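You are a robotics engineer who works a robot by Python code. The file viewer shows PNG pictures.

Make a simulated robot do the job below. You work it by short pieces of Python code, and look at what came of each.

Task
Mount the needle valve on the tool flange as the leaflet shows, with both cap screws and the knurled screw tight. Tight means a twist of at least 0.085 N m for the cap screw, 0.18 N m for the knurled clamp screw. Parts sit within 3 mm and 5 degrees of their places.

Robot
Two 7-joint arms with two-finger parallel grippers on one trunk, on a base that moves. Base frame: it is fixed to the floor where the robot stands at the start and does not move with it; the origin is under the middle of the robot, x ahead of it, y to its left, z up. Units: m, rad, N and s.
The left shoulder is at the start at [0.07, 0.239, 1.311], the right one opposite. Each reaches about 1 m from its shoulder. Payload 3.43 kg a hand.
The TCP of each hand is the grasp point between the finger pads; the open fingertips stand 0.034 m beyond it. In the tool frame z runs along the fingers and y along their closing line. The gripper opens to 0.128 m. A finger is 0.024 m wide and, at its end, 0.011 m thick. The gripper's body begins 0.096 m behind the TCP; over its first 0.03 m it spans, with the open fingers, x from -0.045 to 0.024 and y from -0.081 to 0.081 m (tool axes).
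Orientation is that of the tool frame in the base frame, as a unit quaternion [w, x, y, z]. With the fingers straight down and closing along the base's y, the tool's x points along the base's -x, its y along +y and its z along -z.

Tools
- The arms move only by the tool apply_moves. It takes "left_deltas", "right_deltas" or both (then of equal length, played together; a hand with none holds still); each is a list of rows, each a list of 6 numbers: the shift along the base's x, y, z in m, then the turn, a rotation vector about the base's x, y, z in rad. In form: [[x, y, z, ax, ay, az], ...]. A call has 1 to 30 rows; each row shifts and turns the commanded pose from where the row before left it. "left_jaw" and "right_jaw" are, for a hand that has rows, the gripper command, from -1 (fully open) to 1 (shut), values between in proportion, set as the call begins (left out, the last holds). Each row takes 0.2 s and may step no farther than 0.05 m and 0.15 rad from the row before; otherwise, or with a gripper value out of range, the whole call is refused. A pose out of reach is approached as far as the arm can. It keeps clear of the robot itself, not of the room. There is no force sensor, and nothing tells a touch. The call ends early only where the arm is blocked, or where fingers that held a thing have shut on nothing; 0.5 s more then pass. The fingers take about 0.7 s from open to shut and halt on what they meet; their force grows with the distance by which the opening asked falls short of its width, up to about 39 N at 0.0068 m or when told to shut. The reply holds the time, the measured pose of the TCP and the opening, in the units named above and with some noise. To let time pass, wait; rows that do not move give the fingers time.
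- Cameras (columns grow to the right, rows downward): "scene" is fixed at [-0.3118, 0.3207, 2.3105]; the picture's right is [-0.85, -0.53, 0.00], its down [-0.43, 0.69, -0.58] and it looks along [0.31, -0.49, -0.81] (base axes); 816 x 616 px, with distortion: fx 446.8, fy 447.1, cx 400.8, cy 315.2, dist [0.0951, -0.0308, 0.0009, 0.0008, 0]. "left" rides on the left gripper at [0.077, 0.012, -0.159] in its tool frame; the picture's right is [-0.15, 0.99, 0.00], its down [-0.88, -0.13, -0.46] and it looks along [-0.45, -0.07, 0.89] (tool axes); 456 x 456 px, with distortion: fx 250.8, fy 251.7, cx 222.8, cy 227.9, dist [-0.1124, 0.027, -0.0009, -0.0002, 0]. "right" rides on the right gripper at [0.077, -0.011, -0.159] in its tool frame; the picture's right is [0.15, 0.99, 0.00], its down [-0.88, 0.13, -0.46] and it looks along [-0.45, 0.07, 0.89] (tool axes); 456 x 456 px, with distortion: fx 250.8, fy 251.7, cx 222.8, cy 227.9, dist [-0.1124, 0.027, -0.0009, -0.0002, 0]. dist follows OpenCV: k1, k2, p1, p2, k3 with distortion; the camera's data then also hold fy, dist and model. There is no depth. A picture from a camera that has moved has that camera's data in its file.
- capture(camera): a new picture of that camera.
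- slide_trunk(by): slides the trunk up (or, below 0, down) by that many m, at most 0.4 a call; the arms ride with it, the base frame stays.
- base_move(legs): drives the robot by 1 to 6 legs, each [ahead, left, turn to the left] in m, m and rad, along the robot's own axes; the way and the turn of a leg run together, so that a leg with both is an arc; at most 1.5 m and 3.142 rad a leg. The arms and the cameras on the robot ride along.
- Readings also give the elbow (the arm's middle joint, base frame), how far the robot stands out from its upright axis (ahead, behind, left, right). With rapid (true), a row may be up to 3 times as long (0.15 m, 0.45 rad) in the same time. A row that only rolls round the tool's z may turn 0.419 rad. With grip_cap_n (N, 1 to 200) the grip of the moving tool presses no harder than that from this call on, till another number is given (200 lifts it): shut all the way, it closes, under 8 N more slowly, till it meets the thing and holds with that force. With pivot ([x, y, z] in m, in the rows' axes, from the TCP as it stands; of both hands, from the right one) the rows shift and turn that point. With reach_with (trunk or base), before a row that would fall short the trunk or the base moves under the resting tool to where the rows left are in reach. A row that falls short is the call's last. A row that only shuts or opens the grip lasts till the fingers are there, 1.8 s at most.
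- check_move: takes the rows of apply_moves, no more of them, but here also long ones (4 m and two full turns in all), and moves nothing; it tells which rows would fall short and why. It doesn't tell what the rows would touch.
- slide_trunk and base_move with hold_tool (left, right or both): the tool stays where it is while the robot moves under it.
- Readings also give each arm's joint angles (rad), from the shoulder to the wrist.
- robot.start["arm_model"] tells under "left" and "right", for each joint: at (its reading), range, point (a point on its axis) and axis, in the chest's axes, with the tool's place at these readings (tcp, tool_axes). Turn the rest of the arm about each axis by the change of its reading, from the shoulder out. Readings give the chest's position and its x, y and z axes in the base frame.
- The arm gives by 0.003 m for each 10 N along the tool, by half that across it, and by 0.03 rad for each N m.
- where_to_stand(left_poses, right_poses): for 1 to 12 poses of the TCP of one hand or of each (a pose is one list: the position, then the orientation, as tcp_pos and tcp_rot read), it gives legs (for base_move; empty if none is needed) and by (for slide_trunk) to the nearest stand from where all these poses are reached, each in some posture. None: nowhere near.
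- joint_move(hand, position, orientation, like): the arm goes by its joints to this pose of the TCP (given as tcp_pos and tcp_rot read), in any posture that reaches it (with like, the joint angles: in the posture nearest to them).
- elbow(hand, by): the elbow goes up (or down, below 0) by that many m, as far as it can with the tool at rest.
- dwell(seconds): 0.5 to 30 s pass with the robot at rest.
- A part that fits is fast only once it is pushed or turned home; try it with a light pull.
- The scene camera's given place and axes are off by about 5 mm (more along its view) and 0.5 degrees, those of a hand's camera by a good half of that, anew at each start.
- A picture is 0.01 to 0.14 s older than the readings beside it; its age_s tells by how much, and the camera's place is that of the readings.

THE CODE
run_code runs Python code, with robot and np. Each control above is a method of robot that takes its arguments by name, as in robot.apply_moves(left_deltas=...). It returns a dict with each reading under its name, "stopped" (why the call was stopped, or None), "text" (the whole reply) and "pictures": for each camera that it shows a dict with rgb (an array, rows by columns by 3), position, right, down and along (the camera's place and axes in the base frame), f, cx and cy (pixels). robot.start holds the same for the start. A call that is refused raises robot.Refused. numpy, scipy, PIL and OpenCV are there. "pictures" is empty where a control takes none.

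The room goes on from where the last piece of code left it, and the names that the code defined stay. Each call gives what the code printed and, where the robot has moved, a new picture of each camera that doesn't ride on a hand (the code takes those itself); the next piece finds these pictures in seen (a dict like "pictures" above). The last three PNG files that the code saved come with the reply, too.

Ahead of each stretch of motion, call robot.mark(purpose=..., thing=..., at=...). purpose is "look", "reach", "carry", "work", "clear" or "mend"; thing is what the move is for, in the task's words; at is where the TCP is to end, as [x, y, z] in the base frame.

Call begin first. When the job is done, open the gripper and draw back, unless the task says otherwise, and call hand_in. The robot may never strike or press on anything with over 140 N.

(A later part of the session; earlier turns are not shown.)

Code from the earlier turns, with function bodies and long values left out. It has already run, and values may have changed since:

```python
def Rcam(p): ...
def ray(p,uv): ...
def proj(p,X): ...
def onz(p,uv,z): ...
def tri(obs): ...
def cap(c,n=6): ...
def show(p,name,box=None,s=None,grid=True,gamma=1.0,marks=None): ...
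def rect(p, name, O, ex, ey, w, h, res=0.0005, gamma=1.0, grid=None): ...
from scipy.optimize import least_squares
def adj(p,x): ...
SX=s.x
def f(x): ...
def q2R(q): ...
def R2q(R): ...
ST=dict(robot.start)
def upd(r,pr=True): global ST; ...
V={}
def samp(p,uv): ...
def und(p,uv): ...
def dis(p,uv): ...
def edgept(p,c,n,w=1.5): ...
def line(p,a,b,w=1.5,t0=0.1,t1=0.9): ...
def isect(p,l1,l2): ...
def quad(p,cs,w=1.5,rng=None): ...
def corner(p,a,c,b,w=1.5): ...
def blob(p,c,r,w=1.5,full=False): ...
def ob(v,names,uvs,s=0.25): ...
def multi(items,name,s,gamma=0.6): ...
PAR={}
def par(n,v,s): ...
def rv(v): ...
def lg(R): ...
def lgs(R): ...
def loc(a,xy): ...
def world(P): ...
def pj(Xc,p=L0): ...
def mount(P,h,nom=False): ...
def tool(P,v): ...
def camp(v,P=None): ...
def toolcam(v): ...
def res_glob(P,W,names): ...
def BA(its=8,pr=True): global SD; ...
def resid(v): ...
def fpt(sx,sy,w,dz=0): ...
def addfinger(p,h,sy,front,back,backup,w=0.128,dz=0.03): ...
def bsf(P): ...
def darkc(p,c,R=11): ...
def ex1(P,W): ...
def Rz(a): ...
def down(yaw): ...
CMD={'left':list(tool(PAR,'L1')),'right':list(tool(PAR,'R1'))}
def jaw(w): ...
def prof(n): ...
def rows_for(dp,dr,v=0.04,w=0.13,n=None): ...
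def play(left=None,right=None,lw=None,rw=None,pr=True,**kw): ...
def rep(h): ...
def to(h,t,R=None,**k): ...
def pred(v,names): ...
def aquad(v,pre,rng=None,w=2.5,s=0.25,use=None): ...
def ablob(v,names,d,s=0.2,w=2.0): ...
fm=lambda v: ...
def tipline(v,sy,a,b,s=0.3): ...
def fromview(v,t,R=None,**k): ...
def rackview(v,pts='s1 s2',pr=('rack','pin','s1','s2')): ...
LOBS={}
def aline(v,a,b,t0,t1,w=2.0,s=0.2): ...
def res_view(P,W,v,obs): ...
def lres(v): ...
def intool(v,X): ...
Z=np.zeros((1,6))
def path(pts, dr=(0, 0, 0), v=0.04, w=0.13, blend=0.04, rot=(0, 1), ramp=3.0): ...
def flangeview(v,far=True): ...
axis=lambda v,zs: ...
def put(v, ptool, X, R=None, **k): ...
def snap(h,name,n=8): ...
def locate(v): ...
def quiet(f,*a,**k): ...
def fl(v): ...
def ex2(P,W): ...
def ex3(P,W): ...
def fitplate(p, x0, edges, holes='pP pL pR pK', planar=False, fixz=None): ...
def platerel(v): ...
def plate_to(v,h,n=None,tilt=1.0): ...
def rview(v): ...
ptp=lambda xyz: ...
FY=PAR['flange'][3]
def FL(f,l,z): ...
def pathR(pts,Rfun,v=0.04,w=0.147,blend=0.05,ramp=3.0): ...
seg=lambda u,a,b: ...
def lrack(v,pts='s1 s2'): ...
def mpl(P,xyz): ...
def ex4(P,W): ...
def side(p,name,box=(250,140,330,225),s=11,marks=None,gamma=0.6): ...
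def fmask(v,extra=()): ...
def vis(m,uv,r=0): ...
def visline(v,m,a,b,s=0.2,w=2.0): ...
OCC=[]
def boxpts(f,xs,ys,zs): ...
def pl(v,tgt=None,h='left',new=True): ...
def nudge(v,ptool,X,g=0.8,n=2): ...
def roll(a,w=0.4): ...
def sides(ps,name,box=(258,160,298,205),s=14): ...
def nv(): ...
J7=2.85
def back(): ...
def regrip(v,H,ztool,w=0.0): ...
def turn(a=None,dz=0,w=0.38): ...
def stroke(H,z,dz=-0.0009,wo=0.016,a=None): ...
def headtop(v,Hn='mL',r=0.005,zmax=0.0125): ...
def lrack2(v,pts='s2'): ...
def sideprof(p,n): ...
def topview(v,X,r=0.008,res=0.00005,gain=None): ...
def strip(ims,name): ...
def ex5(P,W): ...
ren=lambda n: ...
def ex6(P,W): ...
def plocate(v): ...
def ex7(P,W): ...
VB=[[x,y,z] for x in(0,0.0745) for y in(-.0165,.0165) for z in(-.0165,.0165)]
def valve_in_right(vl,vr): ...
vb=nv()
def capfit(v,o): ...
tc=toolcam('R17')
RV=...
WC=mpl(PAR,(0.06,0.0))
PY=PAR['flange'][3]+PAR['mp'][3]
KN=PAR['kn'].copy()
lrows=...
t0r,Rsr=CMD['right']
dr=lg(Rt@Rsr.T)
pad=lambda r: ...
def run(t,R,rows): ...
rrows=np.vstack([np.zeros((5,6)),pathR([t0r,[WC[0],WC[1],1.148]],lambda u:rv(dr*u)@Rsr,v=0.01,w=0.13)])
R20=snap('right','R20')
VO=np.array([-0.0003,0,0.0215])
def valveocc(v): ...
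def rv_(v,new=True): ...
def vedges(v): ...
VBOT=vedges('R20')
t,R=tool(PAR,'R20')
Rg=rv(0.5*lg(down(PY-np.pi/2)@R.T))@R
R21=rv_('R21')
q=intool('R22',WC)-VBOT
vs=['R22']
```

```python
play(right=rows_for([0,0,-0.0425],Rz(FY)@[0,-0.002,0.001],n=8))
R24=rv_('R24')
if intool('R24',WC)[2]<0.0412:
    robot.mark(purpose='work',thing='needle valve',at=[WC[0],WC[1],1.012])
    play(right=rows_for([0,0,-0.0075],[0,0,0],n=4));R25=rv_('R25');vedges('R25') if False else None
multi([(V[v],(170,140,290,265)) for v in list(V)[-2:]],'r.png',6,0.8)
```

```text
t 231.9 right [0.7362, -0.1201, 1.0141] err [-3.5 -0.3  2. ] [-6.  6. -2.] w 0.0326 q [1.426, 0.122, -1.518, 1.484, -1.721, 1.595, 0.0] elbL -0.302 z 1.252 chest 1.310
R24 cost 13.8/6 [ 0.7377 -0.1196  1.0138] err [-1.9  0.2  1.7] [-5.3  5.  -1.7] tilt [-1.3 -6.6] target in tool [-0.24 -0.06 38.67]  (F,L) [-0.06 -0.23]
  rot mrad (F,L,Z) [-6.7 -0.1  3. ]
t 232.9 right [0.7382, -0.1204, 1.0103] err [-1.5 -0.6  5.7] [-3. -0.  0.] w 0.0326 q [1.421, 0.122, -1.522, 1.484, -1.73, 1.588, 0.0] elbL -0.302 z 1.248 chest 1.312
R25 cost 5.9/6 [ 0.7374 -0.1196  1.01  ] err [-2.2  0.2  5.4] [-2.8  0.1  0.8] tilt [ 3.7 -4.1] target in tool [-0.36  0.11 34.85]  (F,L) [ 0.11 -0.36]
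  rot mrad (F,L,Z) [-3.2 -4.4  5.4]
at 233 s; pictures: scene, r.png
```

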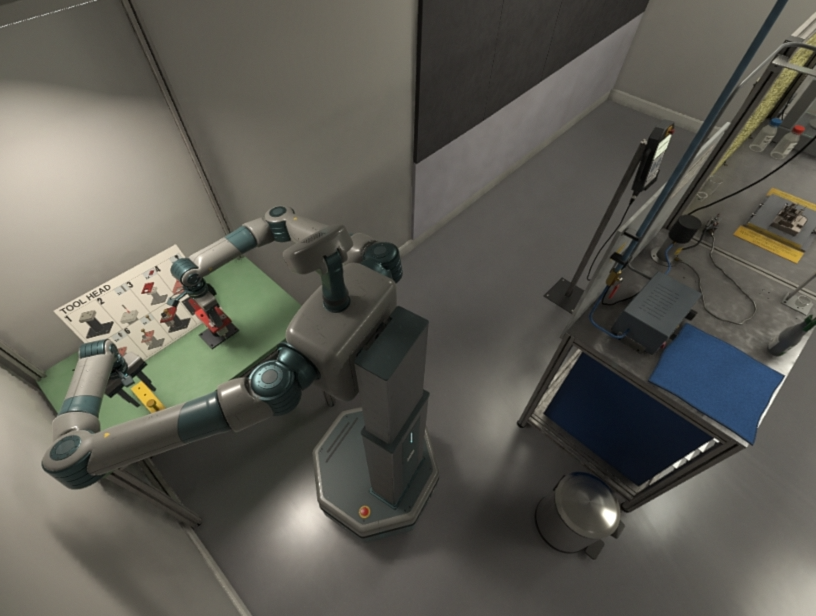

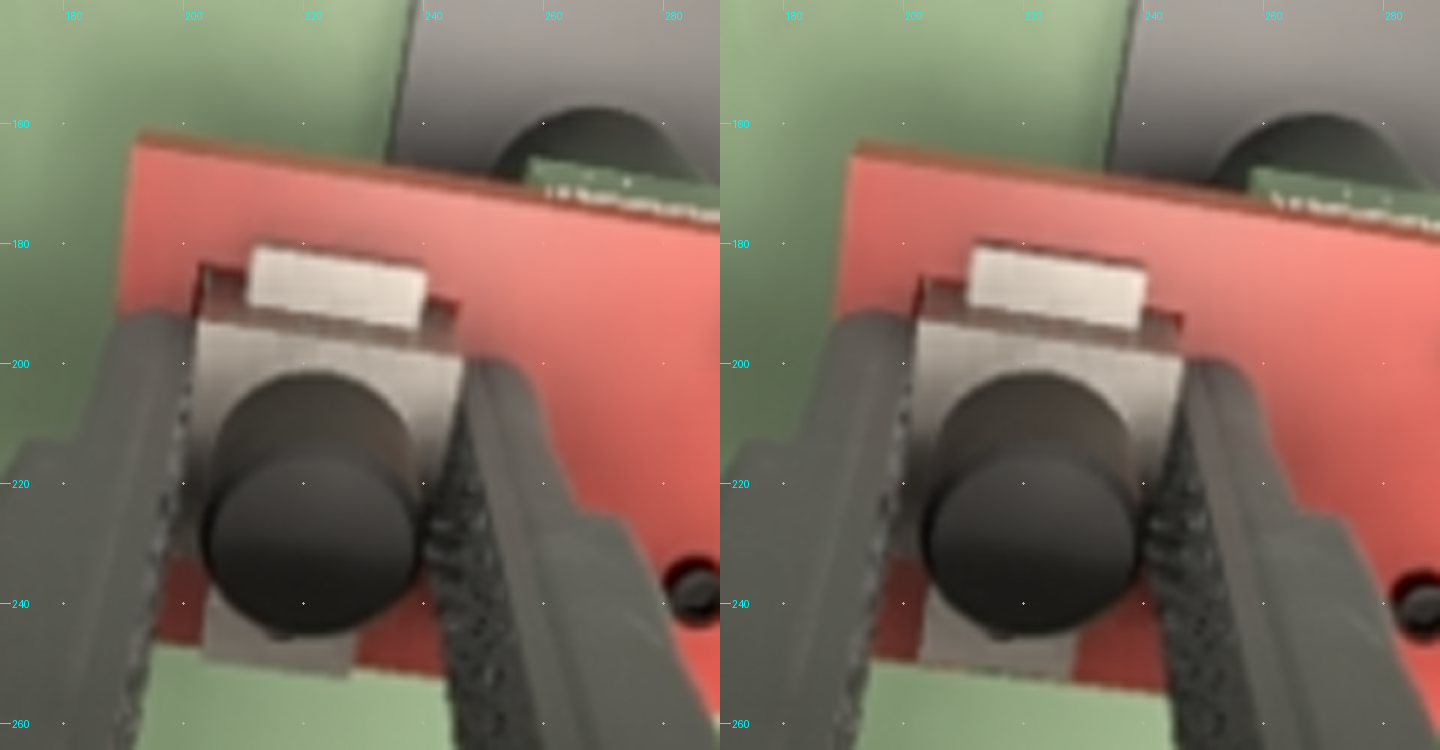

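```python
play(right=rows_for([0,0,0.0035],[0,0,0],n=1))
PK2=FL(0.70,-0.27,1.09)
robot.mark(purpose='clear',thing='needle valve',at=PK2.tolist())
play(right=Z,rw=0.052);R26=snap('right','R26')
def circfit(v,c0,X,r,arc=(0,2*np.pi),w=2.5,m=None):
    # fit a level circle (in the frame of camera dict c0) to edge points; returns x,y,r at height X[2]
    x=np.array([X[0],X[1],r])
    for it in range(3):
        an=np.linspace(arc[0],arc[1],72,endpoint=False);uv=proj(c0,np.c_[x[0]+x[2]*np.cos(an),x[1]+x[2]*np.sin(an),np.full(72,X[2])]);cc=proj(c0,[x[0],x[1],X[2]])[0];E=[]
        for u in uv:
            if m is not None and not vis(m,u):continue
            e,g=edgept(V[v],u,(u-cc)/np.linalg.norm(u-cc),w if it==0 else 1.2)
            if e is not None:E.append(onz(c0,e,X[2])[:2])
        E=np.array(E);s=least_squares(lambda x:(np.linalg.norm(E-x[:2],axis=1)-x[2])/0.00015,x,loss='cauchy',x_scale=1e-3);x=s.x
    return x,len(E),float(np.median(np.abs(s.fun)))
def lkn(v,head=True):
    p=snap('left',v);occ=[boxpts(lambda q:KN+q,(-.013,.013),(-.013,.013),(0,-.013)),boxpts(lambda q:KN+q,(-.006,.006),(-.006,.006),(0,-.052))]
    for w in(2.5,1.2):
        LOBS[v]={};m=fmask(v,occ)
        for a,b in(('rNR','rNL'),('rNR','rFR'),('rNL','rFL'),('rFR','rFL')):visline(v,m,a,b,0.25,w)
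        c=locate(v)
    t=tool(PAR,v)[0];q=intool(v,KN);print(v,'cost %.1f/%d'%(c,2*len(LOBS[v])),t,'err',np.round((t-p['cmd'][0])*1000,1),np.round(1000*q,1))
    if head:print('   head',circfit(v,camp(v),KN,0.012,m=m),circfit(v,toolcam(v),q,0.012,m=m))
    return p
va=nv();lkn(va)
robot.mark(purpose='reach',thing='knurled screw',at=[KN[0],KN[1],KN[2]+0.024])
t0r=CMD['right'][0];rrows=path([t0r,t0r+[0,0,0.085],PK2],blend=0.035)
play(left=put(va,[0,0,0.0255],KN,n=8),right=rrows,lw=0.04)
vb=nv();lkn(vb)
multi([(V[u],(150,130,290,280),np.vstack([fm(u),pred(u,'kn rNR rNL')])) for u in(va,vb)],'l.png',5,0.8);show(R26,'r.png',(150,130,310,280),6,gamma=0.8)
```

```text
t 233.4 right [0.7385, -0.1201, 1.0103] err [-1.2 -0.3  2.2] [-3. -0. -2.] w 0.0326 q [1.422, 0.122, -1.522, 1.485, -1.728, 1.588, 0.002] elbL -0.302 z 1.248 chest 1.310
t 234.7 right [0.7382, -0.1193, 1.0117] err [-1.5  0.5  3.6] [-5.  2. -2.] w 0.0513 q [1.422, 0.122, -1.52, 1.482, -1.726, 1.592, 0.0] elbL -0.301 z 1.251 chest 1.310
L86 cost 9.0/12 [0.7288 0.2024 0.9899] err [ 0.1 -0.7 -0.1] [-0.1  0.8 76.7]
Traceback (most recent call last):
  File "code79", line 26, in <module>
    va=nv();lkn(va)
            ~~~^^^^
  File "code79", line 24, in lkn
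    if head:print('   head',circfit(v,camp(v),KN,0.012,m=m),circfit(v,toolcam(v),q,0.012,m=m))
                            ~~~~~~~^^^^^^^^^^^^^^^^^^^^^^^^
  File "code79", line 15, in circfit
    E=np.array(E);s=least_squares(lambda x:(np.linalg.norm(E-x[:2],axis=1)-x[2])/0.00015,x,loss='cauchy',x_scale=1e-3);x=s.x
                    ~~~~~~~~~~~~~^^^^^^^^^^^^^^^^^^^^^^^^^^^^^^^^^^^^^^^^^^^^^^^^^^^^^^^^^^^^^^^^^^^^^^^^^^^^^^^^^^^^^
  File "code79", line 15, in <lambda>
    E=np.array(E);s=least_squares(lambda x:(np.linalg.norm(E-x[:2],axis=1)-x[2])/0.00015,x,loss='cauchy',x_scale=1e-3);x=s.x
                                                           ~^~~~~~
ValueError: operands could not be broadcast together with shapes (0,) (2,)
at 235 s; pictures: scene
```

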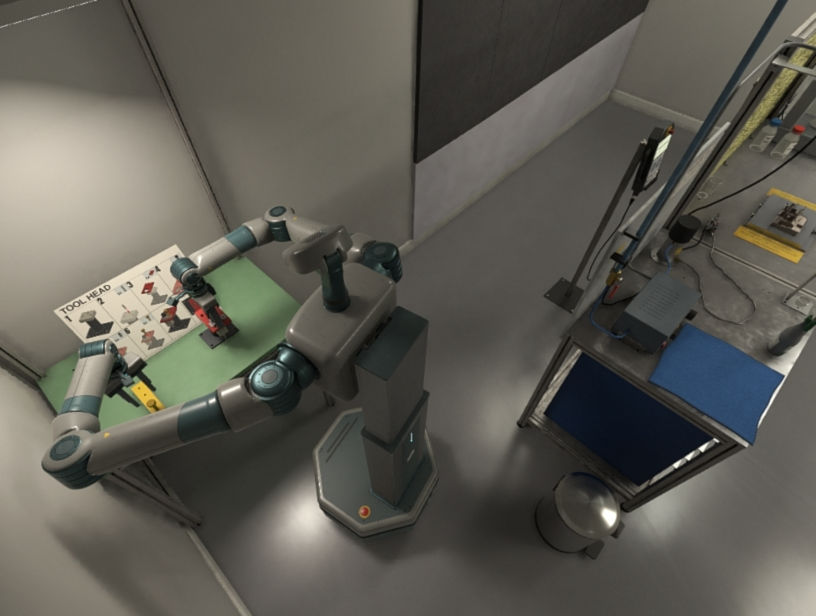

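```python
def lkn2(v,new=True):
    if new:lkn(v,False)
    q=intool(v,KN);m=fmask(v);a=circfit(v,camp(v),KN,0.012,m=m);b=circfit(v,toolcam(v),q,0.012,m=m);print('   head',a,b);return a[0],b[0]
a,b=lkn2(va,False)
assert np.linalg.norm(a[:2]-KN[:2])<0.002
robot.mark(purpose='reach',thing='knurled screw',at=[KN[0],KN[1],KN[2]+0.024])
t0r=CMD['right'][0];rrows=path([t0r,t0r+[0,0,0.085],PK2],blend=0.035)
play(left=put(va,[0,0,0.0255],[a[0],a[1],KN[2]],n=8),right=rrows,lw=0.04)
vb=nv();a,b=lkn2(vb)
multi([(V[u],(150,130,290,280),np.vstack([fm(u),pred(u,'kn rNR rNL')])) for u in(va,vb)],'l.png',5,0.8);show(R26,'r.png',(150,130,310,280),6,gamma=0.8)
```

```text
head (array([0.7291, 0.2033, 0.0118]), 72, 0.6261191428936821) (array([-0.0006,  0.0011,  0.0118]), 72, 0.6952600040059769)
t 238.0 left [0.7273, 0.2031, 0.9391] err [-1.8 -0.9  0.3] [-2.  6.  2.] w 0.0399 q [1.452, 0.99, -1.761, 1.705, 1.464, -1.292, 0.757] elbL 0.483 z 1.273 chest 1.310
t 238.0 right [0.6247, -0.4104, 1.0934] err [-4.  -0.9  3.4] [-3.  3. -2.] w 0.0513 q [1.471, 0.857, -1.379, 2.19, -1.562, 1.705, -0.028] elbL -0.605 z 1.287 chest 1.310
L87 cost 17.4/10 [0.7281 0.203  0.9393] err [-1.  -1.1  0.5] [-0.7  0.1 26.1]
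   head (array([0.7289, 0.2034, 0.0131]), 66, 0.7479096149125518) (array([-0.0009,  0.0005,  0.0131]), 64, 0.7214401376115568)
at 238 s; pictures: scene, l.png, r.png
```

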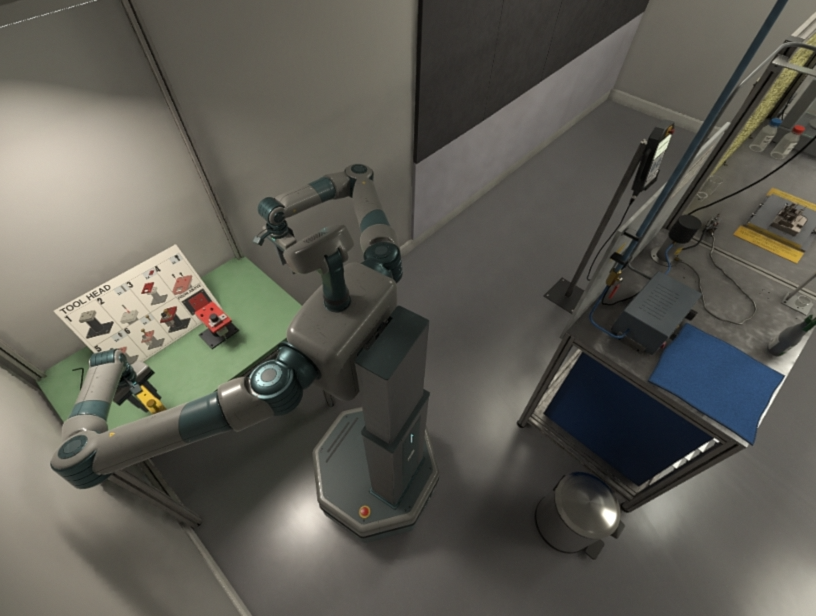

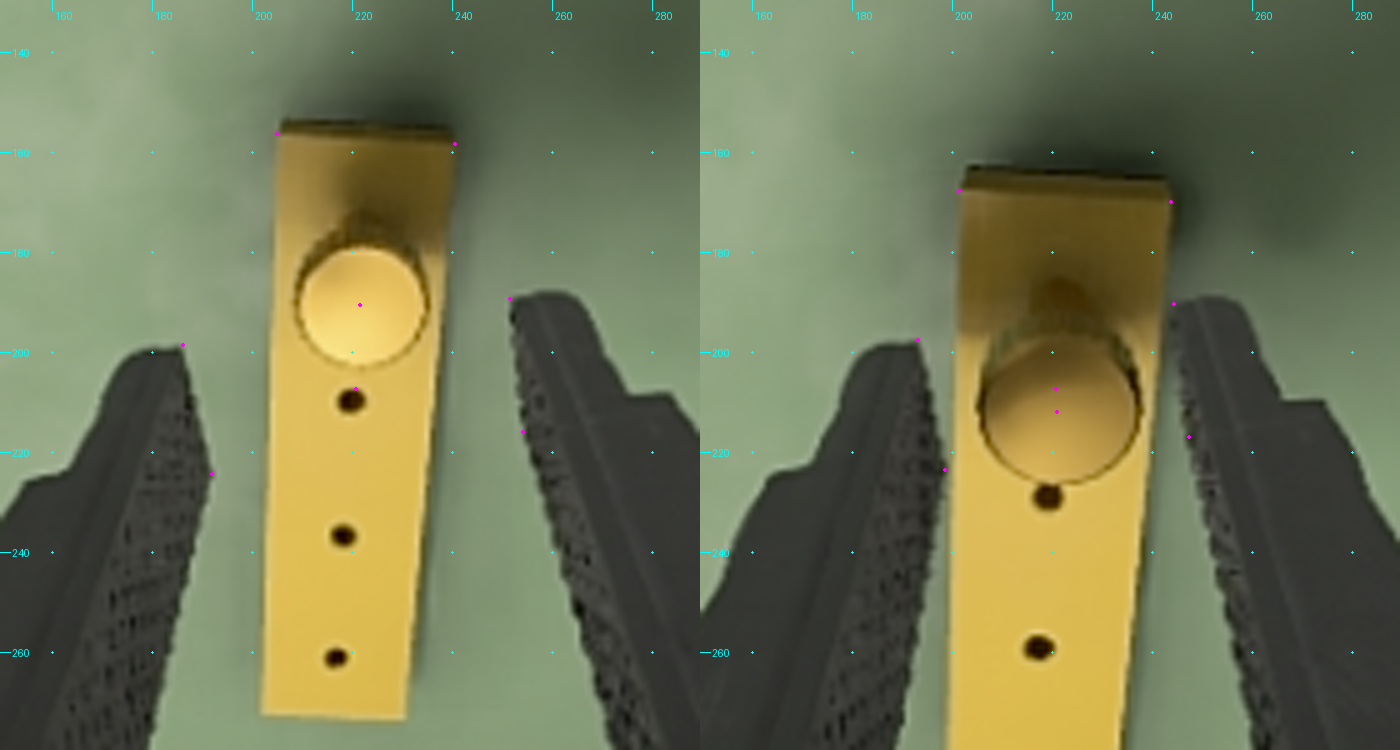

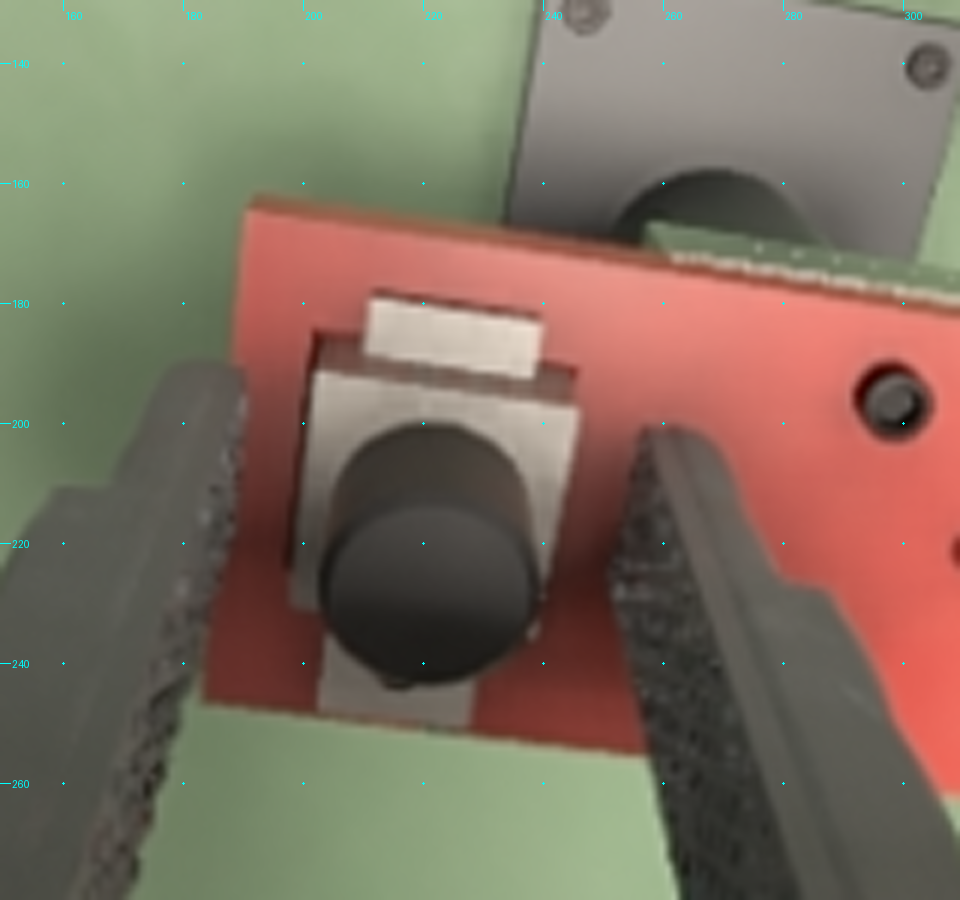

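```python
KN[:2]=[0.7291,0.2033]
play(left=nudge(vb,[0,0,0.024],KN,g=0.9,n=1),pr=False)
vc=nv();a,b=lkn2(vc)
play(left=Z,lw=0.0)
vd=nv();a,b=lkn2(vd)
KT=intool(vd,KN-[0,0,0.064]);print(KT,intool(vc,KN-[0,0,0.064]))
multi([(V[u],(195,170,250,235),np.vstack([axis(u,[0.024,0.076]),pred(u,'kn')])) for u in(vc,vd)],'l.png',12,0.7)
```

```text
L88 cost 14.2/10 [0.7291 0.2042 0.9367] err [-1.  -0.1  0. ] [-0.1 -0.9 23.5]
   head (array([0.7287, 0.2035, 0.0131]), 66, 0.9993249727612182) (array([ 0.0003, -0.0007,  0.0131]), 63, 0.9832880992906533)
t 239.4 left [0.7292, 0.2055, 0.9361] err [-0.9  1.1 -0.5] [-2.  6.  2.] w 0.0248 q [1.449, 0.988, -1.761, 1.698, 1.464, -1.29, 0.752] elbL 0.484 z 1.273 chest 1.310
L89 cost 11.6/8 [0.7293 0.2043 0.9368] err [-0.8 -0.1  0.1] [ 0.1 -0.9 23.6]
   head (array([0.7297, 0.2044, 0.0123]), 36, 0.6438693417501763) (array([-0.0005,  0.0001,  0.0123]), 35, 0.5202258471230746)
[-0.0003 -0.0007  0.0876] [-0.0005 -0.0007  0.0875]
at 239 s; pictures: scene, l.png
```

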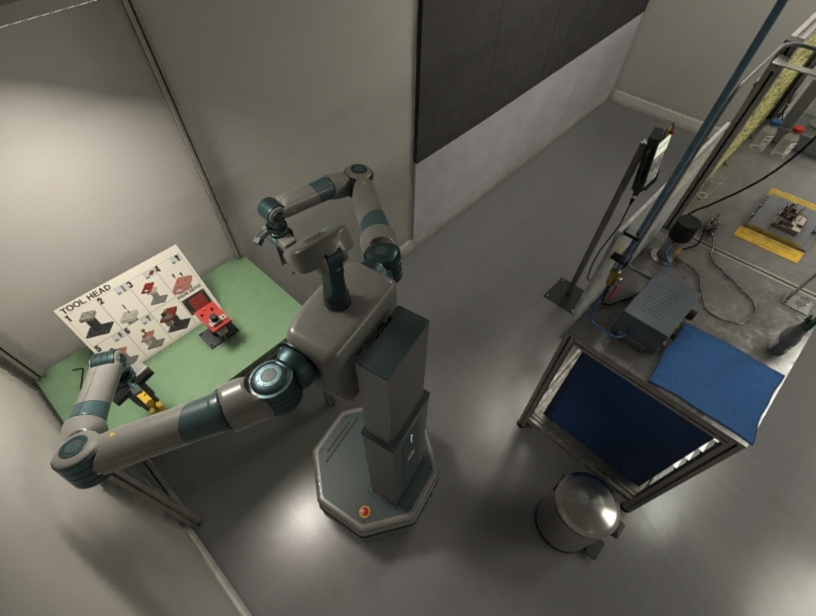

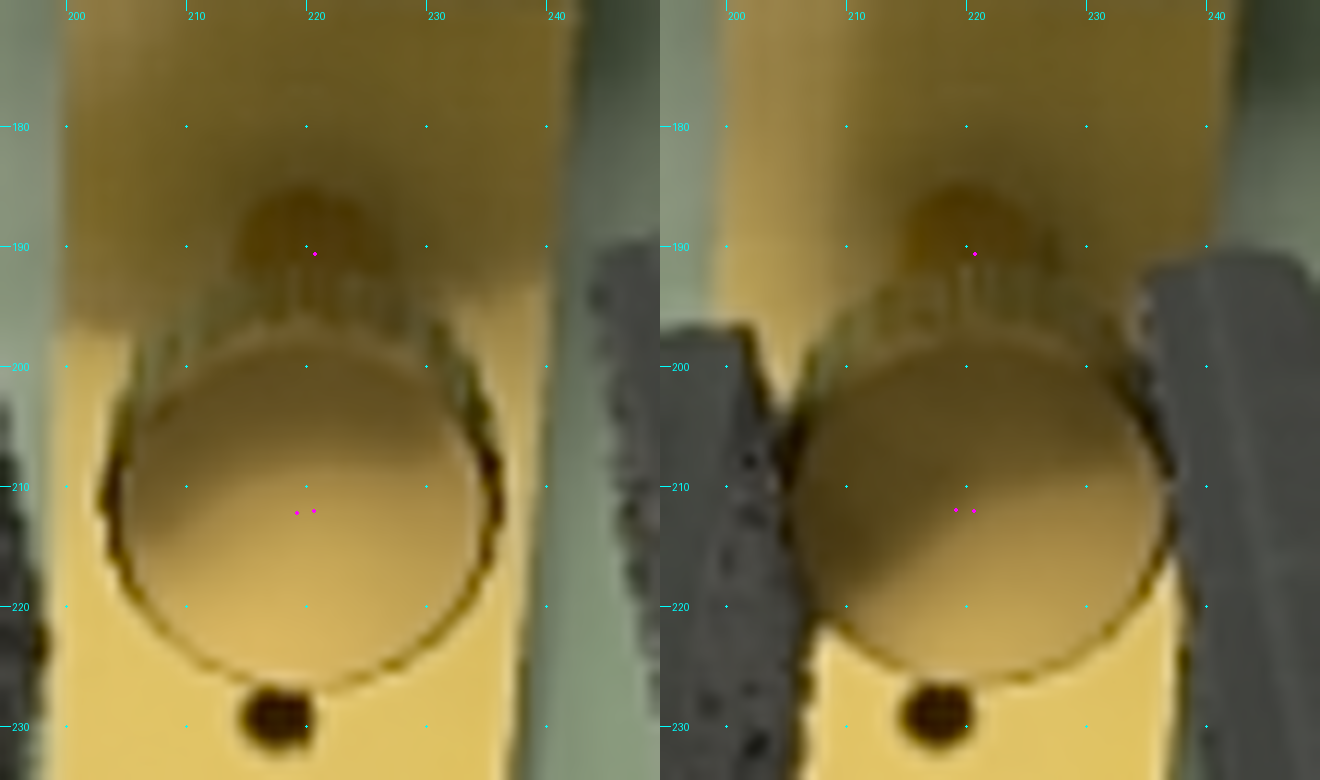

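```python
HK=world(PAR)['mK'].copy();print(HK)
t0=tool(PAR,vd)[0]
robot.mark(purpose='carry',thing='knurled screw',at=[HK[0],HK[1],1.062])
rows=path([t0,t0+[0,0,0.11],[0.73,0.04,1.135],[HK[0],HK[1],1.14],[HK[0],HK[1],1.09]],dr=(0,0,1.53),rot=(0.1,0.95),w=0.148,blend=0.03);print(len(rows),robot.check_move(left_deltas=rows.tolist())['text'])
play(left=rows)
f=lambda q:mpl(PAR,(0.06+q[0],q[1],q[2]))
VOCC=[boxpts(f,(-.017,.017),(-.017,.017),(0,.015)),boxpts(f,(-.013,.013),(-.013,.013),(0,.04)),boxpts(f,(-.012,.012),(-.024,.04),(0,.006))]
def kv(v,new=True):
    if new:snap('left',v)
    t,R=tool(PAR,v);OCC[:]=VOCC+[boxpts(lambda q:t+R@q,(-.013,.013),(-.013,.013),(.023,.037)),boxpts(lambda q:t+R@q,(-.006,.006),(-.006,.006),(.023,.08))]
    p=pl(v,HK,new=False);OCC[:]=[];return p
va=nv();kv(va)
show(V[va],'l.png',(100,100,300,290),5,gamma=0.8,marks=pred(va,'mFL mFR mNL mNR mK bNR bFR'))
show(V[va],'r.png',(190,160,255,235),13,gamma=0.7,marks=np.vstack([axis(va,[0.024,0.076,0.088]),proj(camp(va),HK+[0,0,0.005])]))
Sx=adj(cap('scene'),SX);t,R=tool(PAR,va);show(Sx,'s.png',(185,280,250,350),14,marks=proj(Sx,[t+R@[0,0,z] for z in(0.076,0.088)]))
```

```text
[ 0.7312 -0.1486  0.9752]
15 every row is in reach
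t 243.8 left [0.7311, -0.1493, 1.0882] err [-0.9 -0.8 -1.7] [-3.  3.  1.] w 0.0248 q [1.702, 0.346, -1.709, 1.691, 1.681, -1.461, 2.883] elbL 0.292 z 1.361 chest 1.310
L90 cost 11.1/8 [ 0.7311 -0.1497  1.089 ] err [-0.9 -1.2 -0.9] [-3.1  2.5  0.9] tilt [-2.5 -3.1] target in tool [ -1.43  -0.4  113.82]  (F,L) [0.13 1.48]
at 244 s; pictures: scene, l.png, r.png, s.png
```

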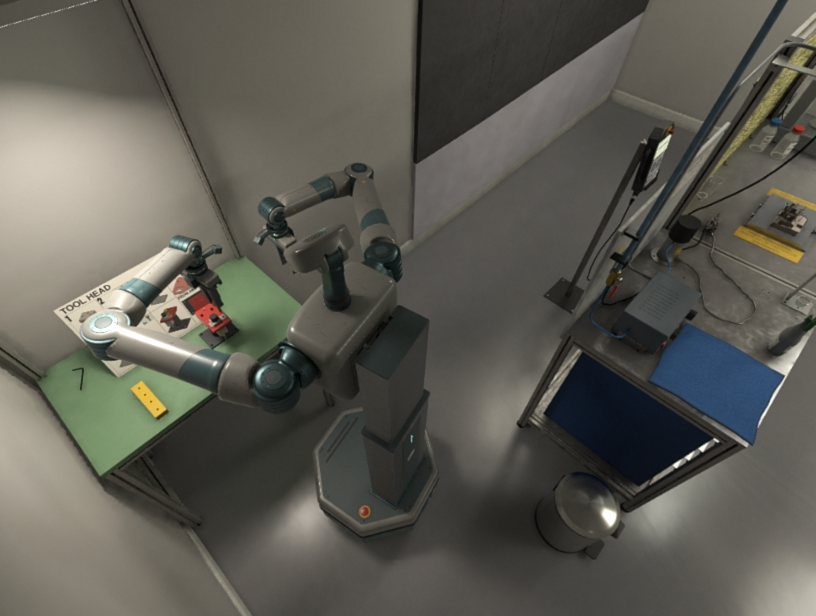

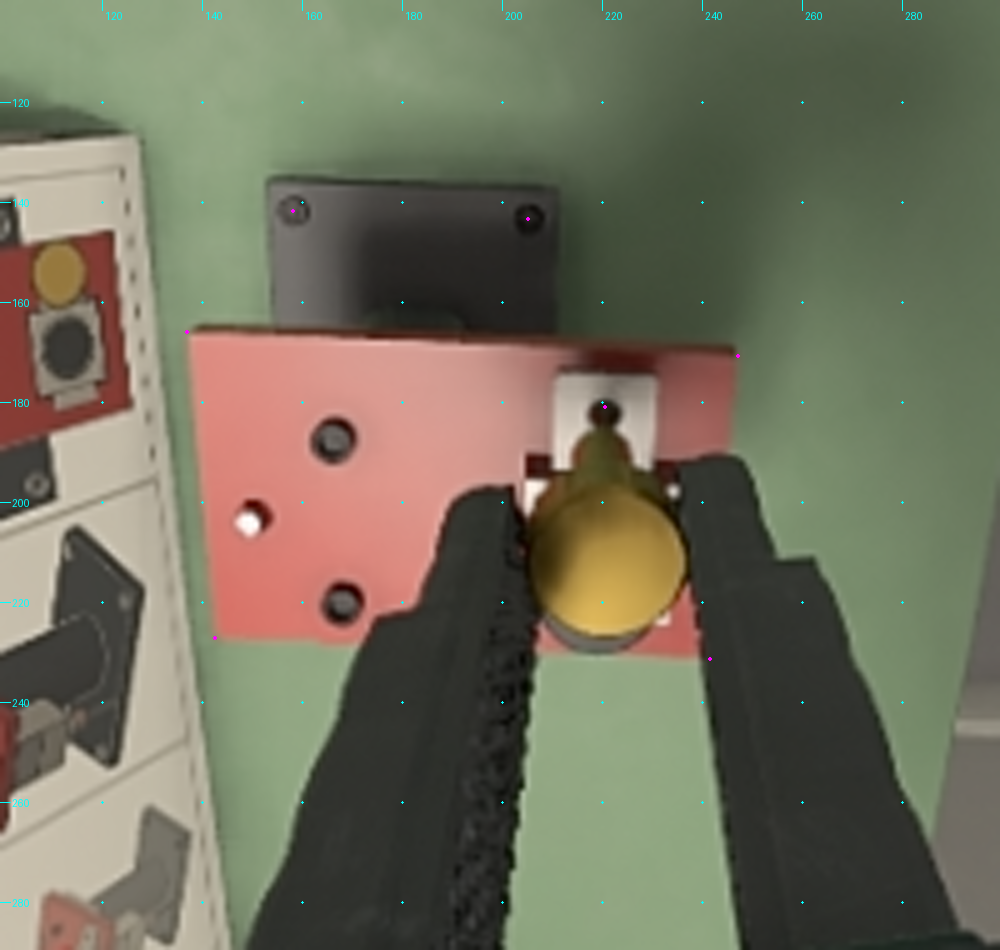

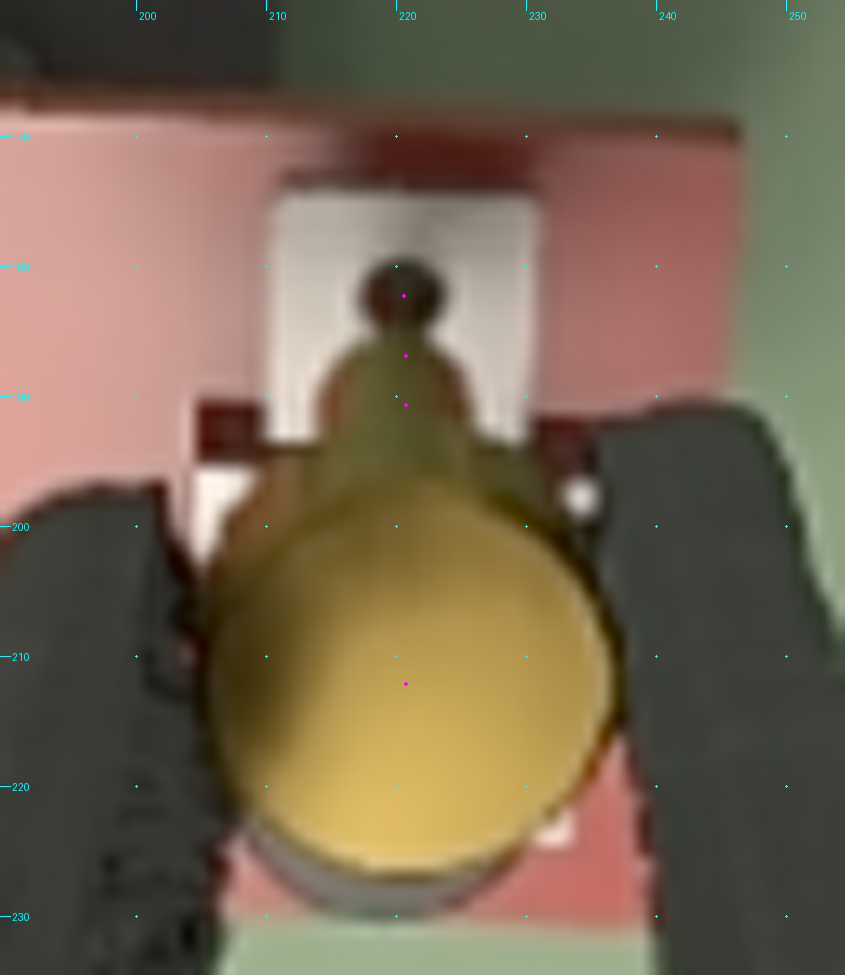

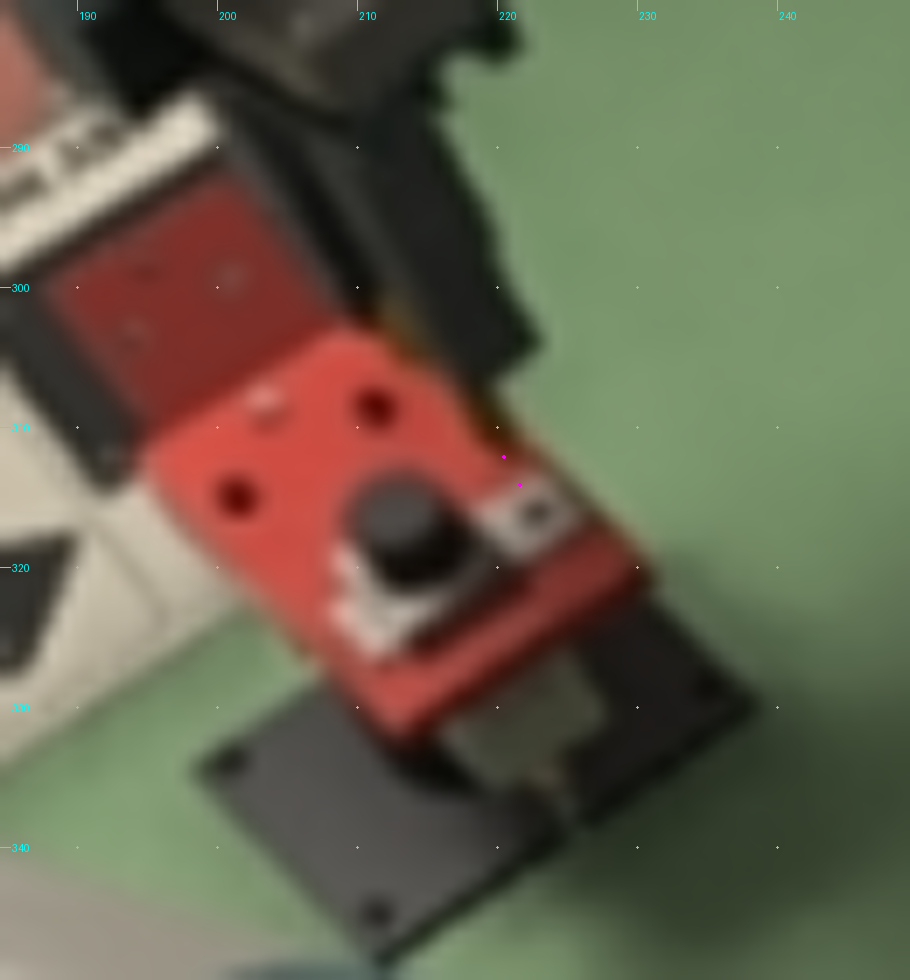

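```python
KT=np.array([-0.0004,-0.0009,0.087]);HL=HK+[0,0,0.005]
play(left=rows_for(FL(-0.0003,0.0002,-0.018),[0,0,0],n=4))
vb=nv();kv(vb);q=intool(vb,HL)-KT;print(q)
multi([(V[u],(200,168,242,205),np.vstack([proj(toolcam(u),KT),proj(camp(u),HL)])) for u in(va,vb)],'l.png',16,0.7)
```

```text
t 245.2 left [0.731, -0.1492, 1.0725] err [-0.8 -0.9  0.6] [-3.  3.  1.] w 0.0248 q [1.677, 0.347, -1.719, 1.695, 1.656, -1.443, 2.885] elbL 0.294 z 1.351 chest 1.310
L91 cost 9.6/8 [ 0.7307 -0.1487  1.0726] err [-1.1 -0.4  0.7] [-2.5  3.   0.8] tilt [-3.  -2.5] target in tool [-0.28 -0.84 97.44]  (F,L) [0.77 0.43]
[0.0001 0.0001 0.0054]
at 245 s; pictures: scene, l.png
```

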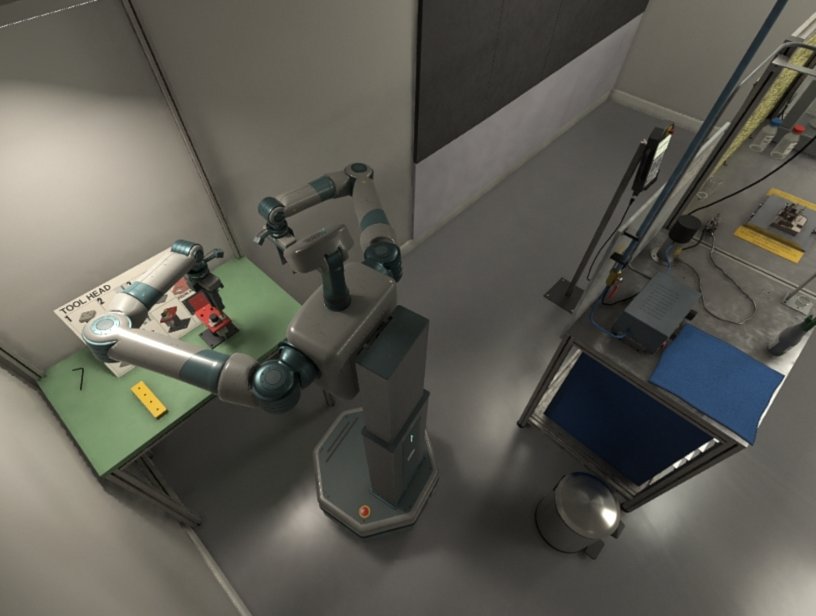

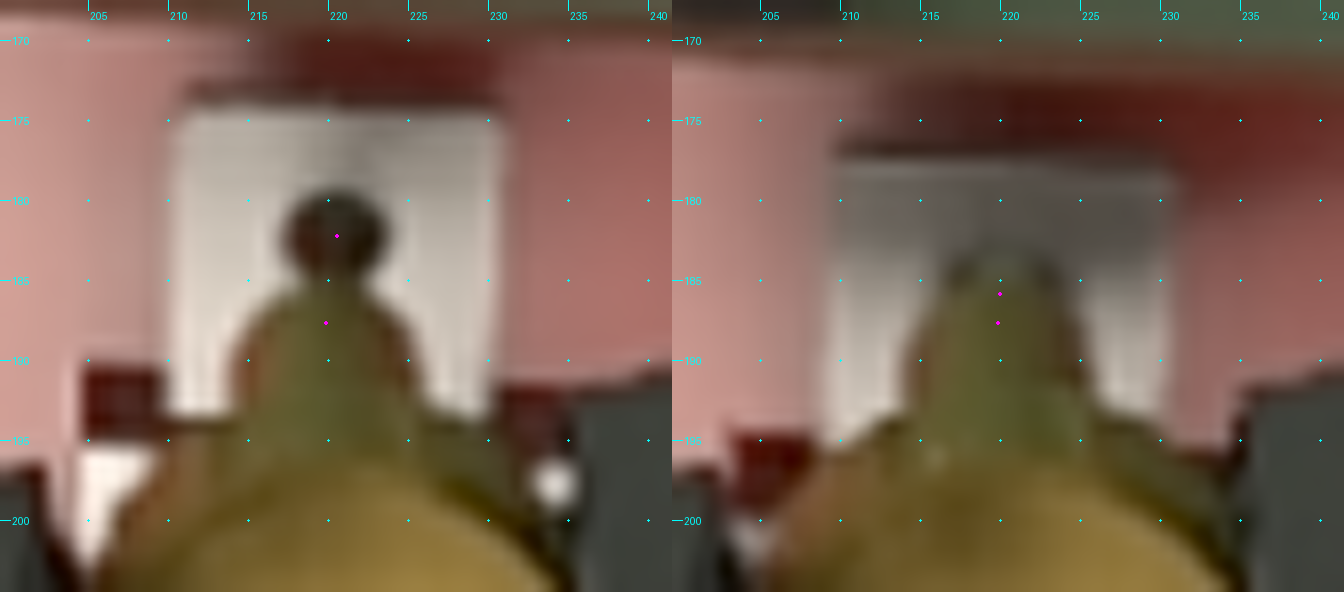

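```python
play(left=rows_for([0,0,-0.0095],[0,0,0],n=4))
vc=nv();kv(vc);vs=[vc]
if (tool(PAR,vc)[0]-CMD['left'][0])[2]<0.0018:
    play(left=rows_for([0,0,-0.0035],[0,0,0],n=2));vd=nv();kv(vd);vs.append(vd)
multi([(V[u],(198,168,244,232),np.vstack([proj(toolcam(u),KT),proj(camp(u),HL)])) for u in vs],'l.png',14,0.7)
```

```text
t 246.5 left [0.7313, -0.1498, 1.0629] err [-0.5 -1.5  0.5] [-3.  6. -0.] w 0.0248 q [1.662, 0.344, -1.726, 1.691, 1.642, -1.435, 2.887] elbL 0.293 z 1.343 chest 1.310
L92 cost 6.8/6 [ 0.731  -0.1492  1.063 ] err [-0.8 -0.9  0.6] [-2.4  5.1 -0.2] tilt [-5.1 -2.4] target in tool [-0.77 -0.72 87.85]  (F,L) [0.56 0.89]
t 247.2 left [0.7318, -0.1491, 1.0612] err [ 0.  -0.8  2.3] [1. 4. 2.] w 0.0248 q [1.66, 0.342, -1.726, 1.689, 1.639, -1.436, 2.885] elbL 0.293 z 1.344 chest 1.310
L93 cost 8.2/6 [ 0.7311 -0.1491  1.0613] err [-0.7 -0.8  2.4] [0.4 4.6 2. ] tilt [-4.6  0.4] target in tool [-0.42 -0.56 86.15]  (F,L) [0.47 0.52]
at 247 s; pictures: scene, l.png
```

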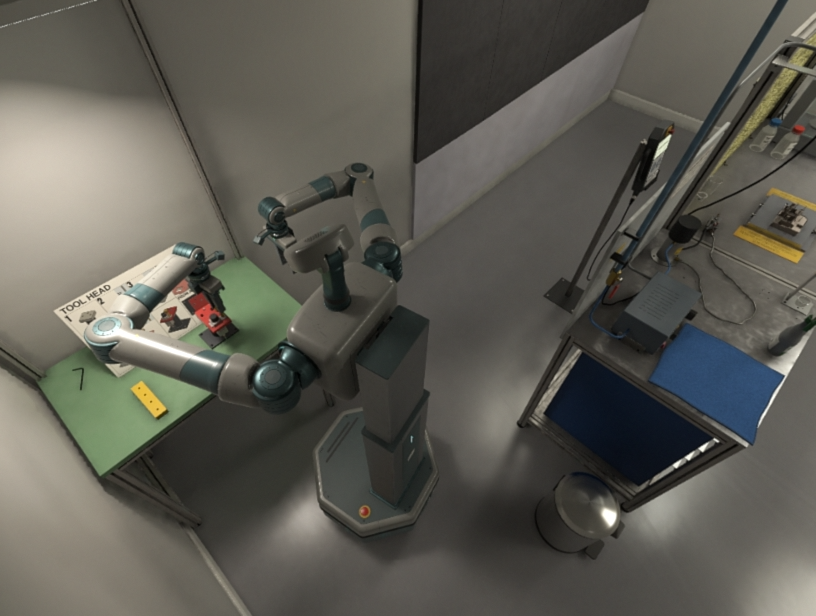

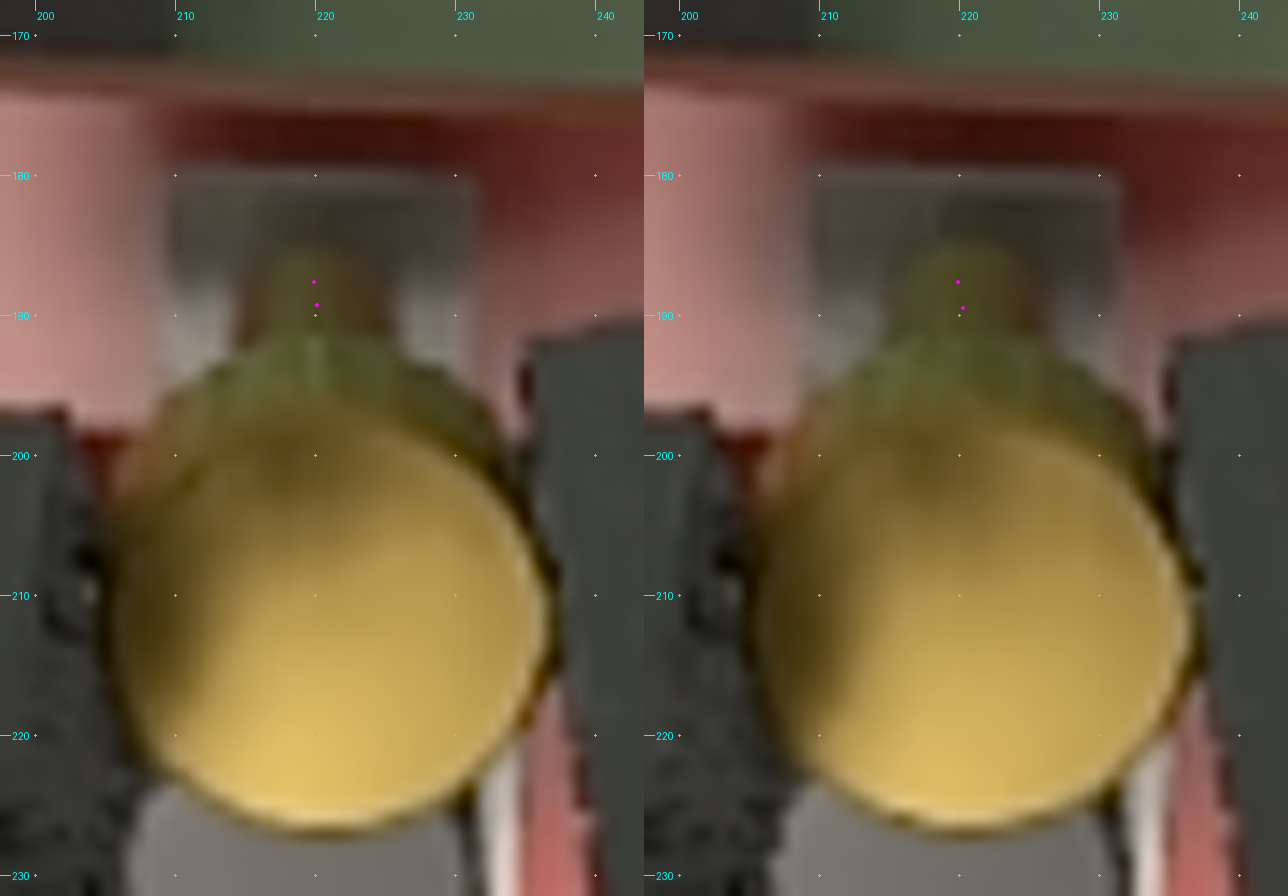

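```python
robot.mark(purpose='work',thing='knurled screw',at=[HK[0],HK[1],1.056])
a=-J7-ST['left_joint angles'][6];rows=roll(a,0.35);rows[:,:3]=np.outer(rows[:,5]/a,FL(0.0003,0.0003,-0.0003))
play(left=rows)
va=nv();kv(va)
def khead(v):
    # height of the head above the plate, from its rim's offset along the view, taking the screw as upright over the hole
    c=camp(v);X=HK+[0,0,0.06];d=X-c['position'];ph=np.arctan2(d[1],d[0]);m=fmask(v)
    t,R=tool(PAR,v);X0=t+R@[0,0,0.0245];X0=c['position']+(X0-c['position'])*(X[2]-c['position'][2])/(X0[2]-c['position'][2])
    x,n,e=circfit(v,c,X0,0.0128,m=m,w=2.0);u=d[:2]/np.linalg.norm(d[:2]);o=x[:2]-HK[:2]
    return np.round([1000*(0.06+(o@u)*(-d[2])/np.linalg.norm(d[:2])),1000*(u[0]*o[1]-u[1]*o[0]),1000*x[2],n],1)
print(khead(vd),khead(va))
show(V[va],'l.png',(100,90,320,290),5,gamma=0.8,marks=pred(va,'mFL mFR mNL mNR mK bNR bFR bNL bFL'))
```

```text
t 251.4 left [0.7312, -0.1493, 1.0607] err [-0.9 -1.3  2.1] [-2.  1.  3.] w 0.0248 q [1.623, 0.351, -1.663, 1.696, 1.607, -1.487, -2.841] elbL 0.298 z 1.325 chest 1.306
L94 cost 9.0/6 [ 0.7312 -0.1487  1.0602] err [-0.9 -0.7  1.6] [-1.6  0.2  2.9] tilt [-0.2 -1.6] target in tool [-0.12 -0.15 85.05]  (F,L) [0.03 0.19]
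[59.9  0.5 12.9 28. ] [62.3  0.2 12.2 35. ]
at 251 s; pictures: scene, l.png
```

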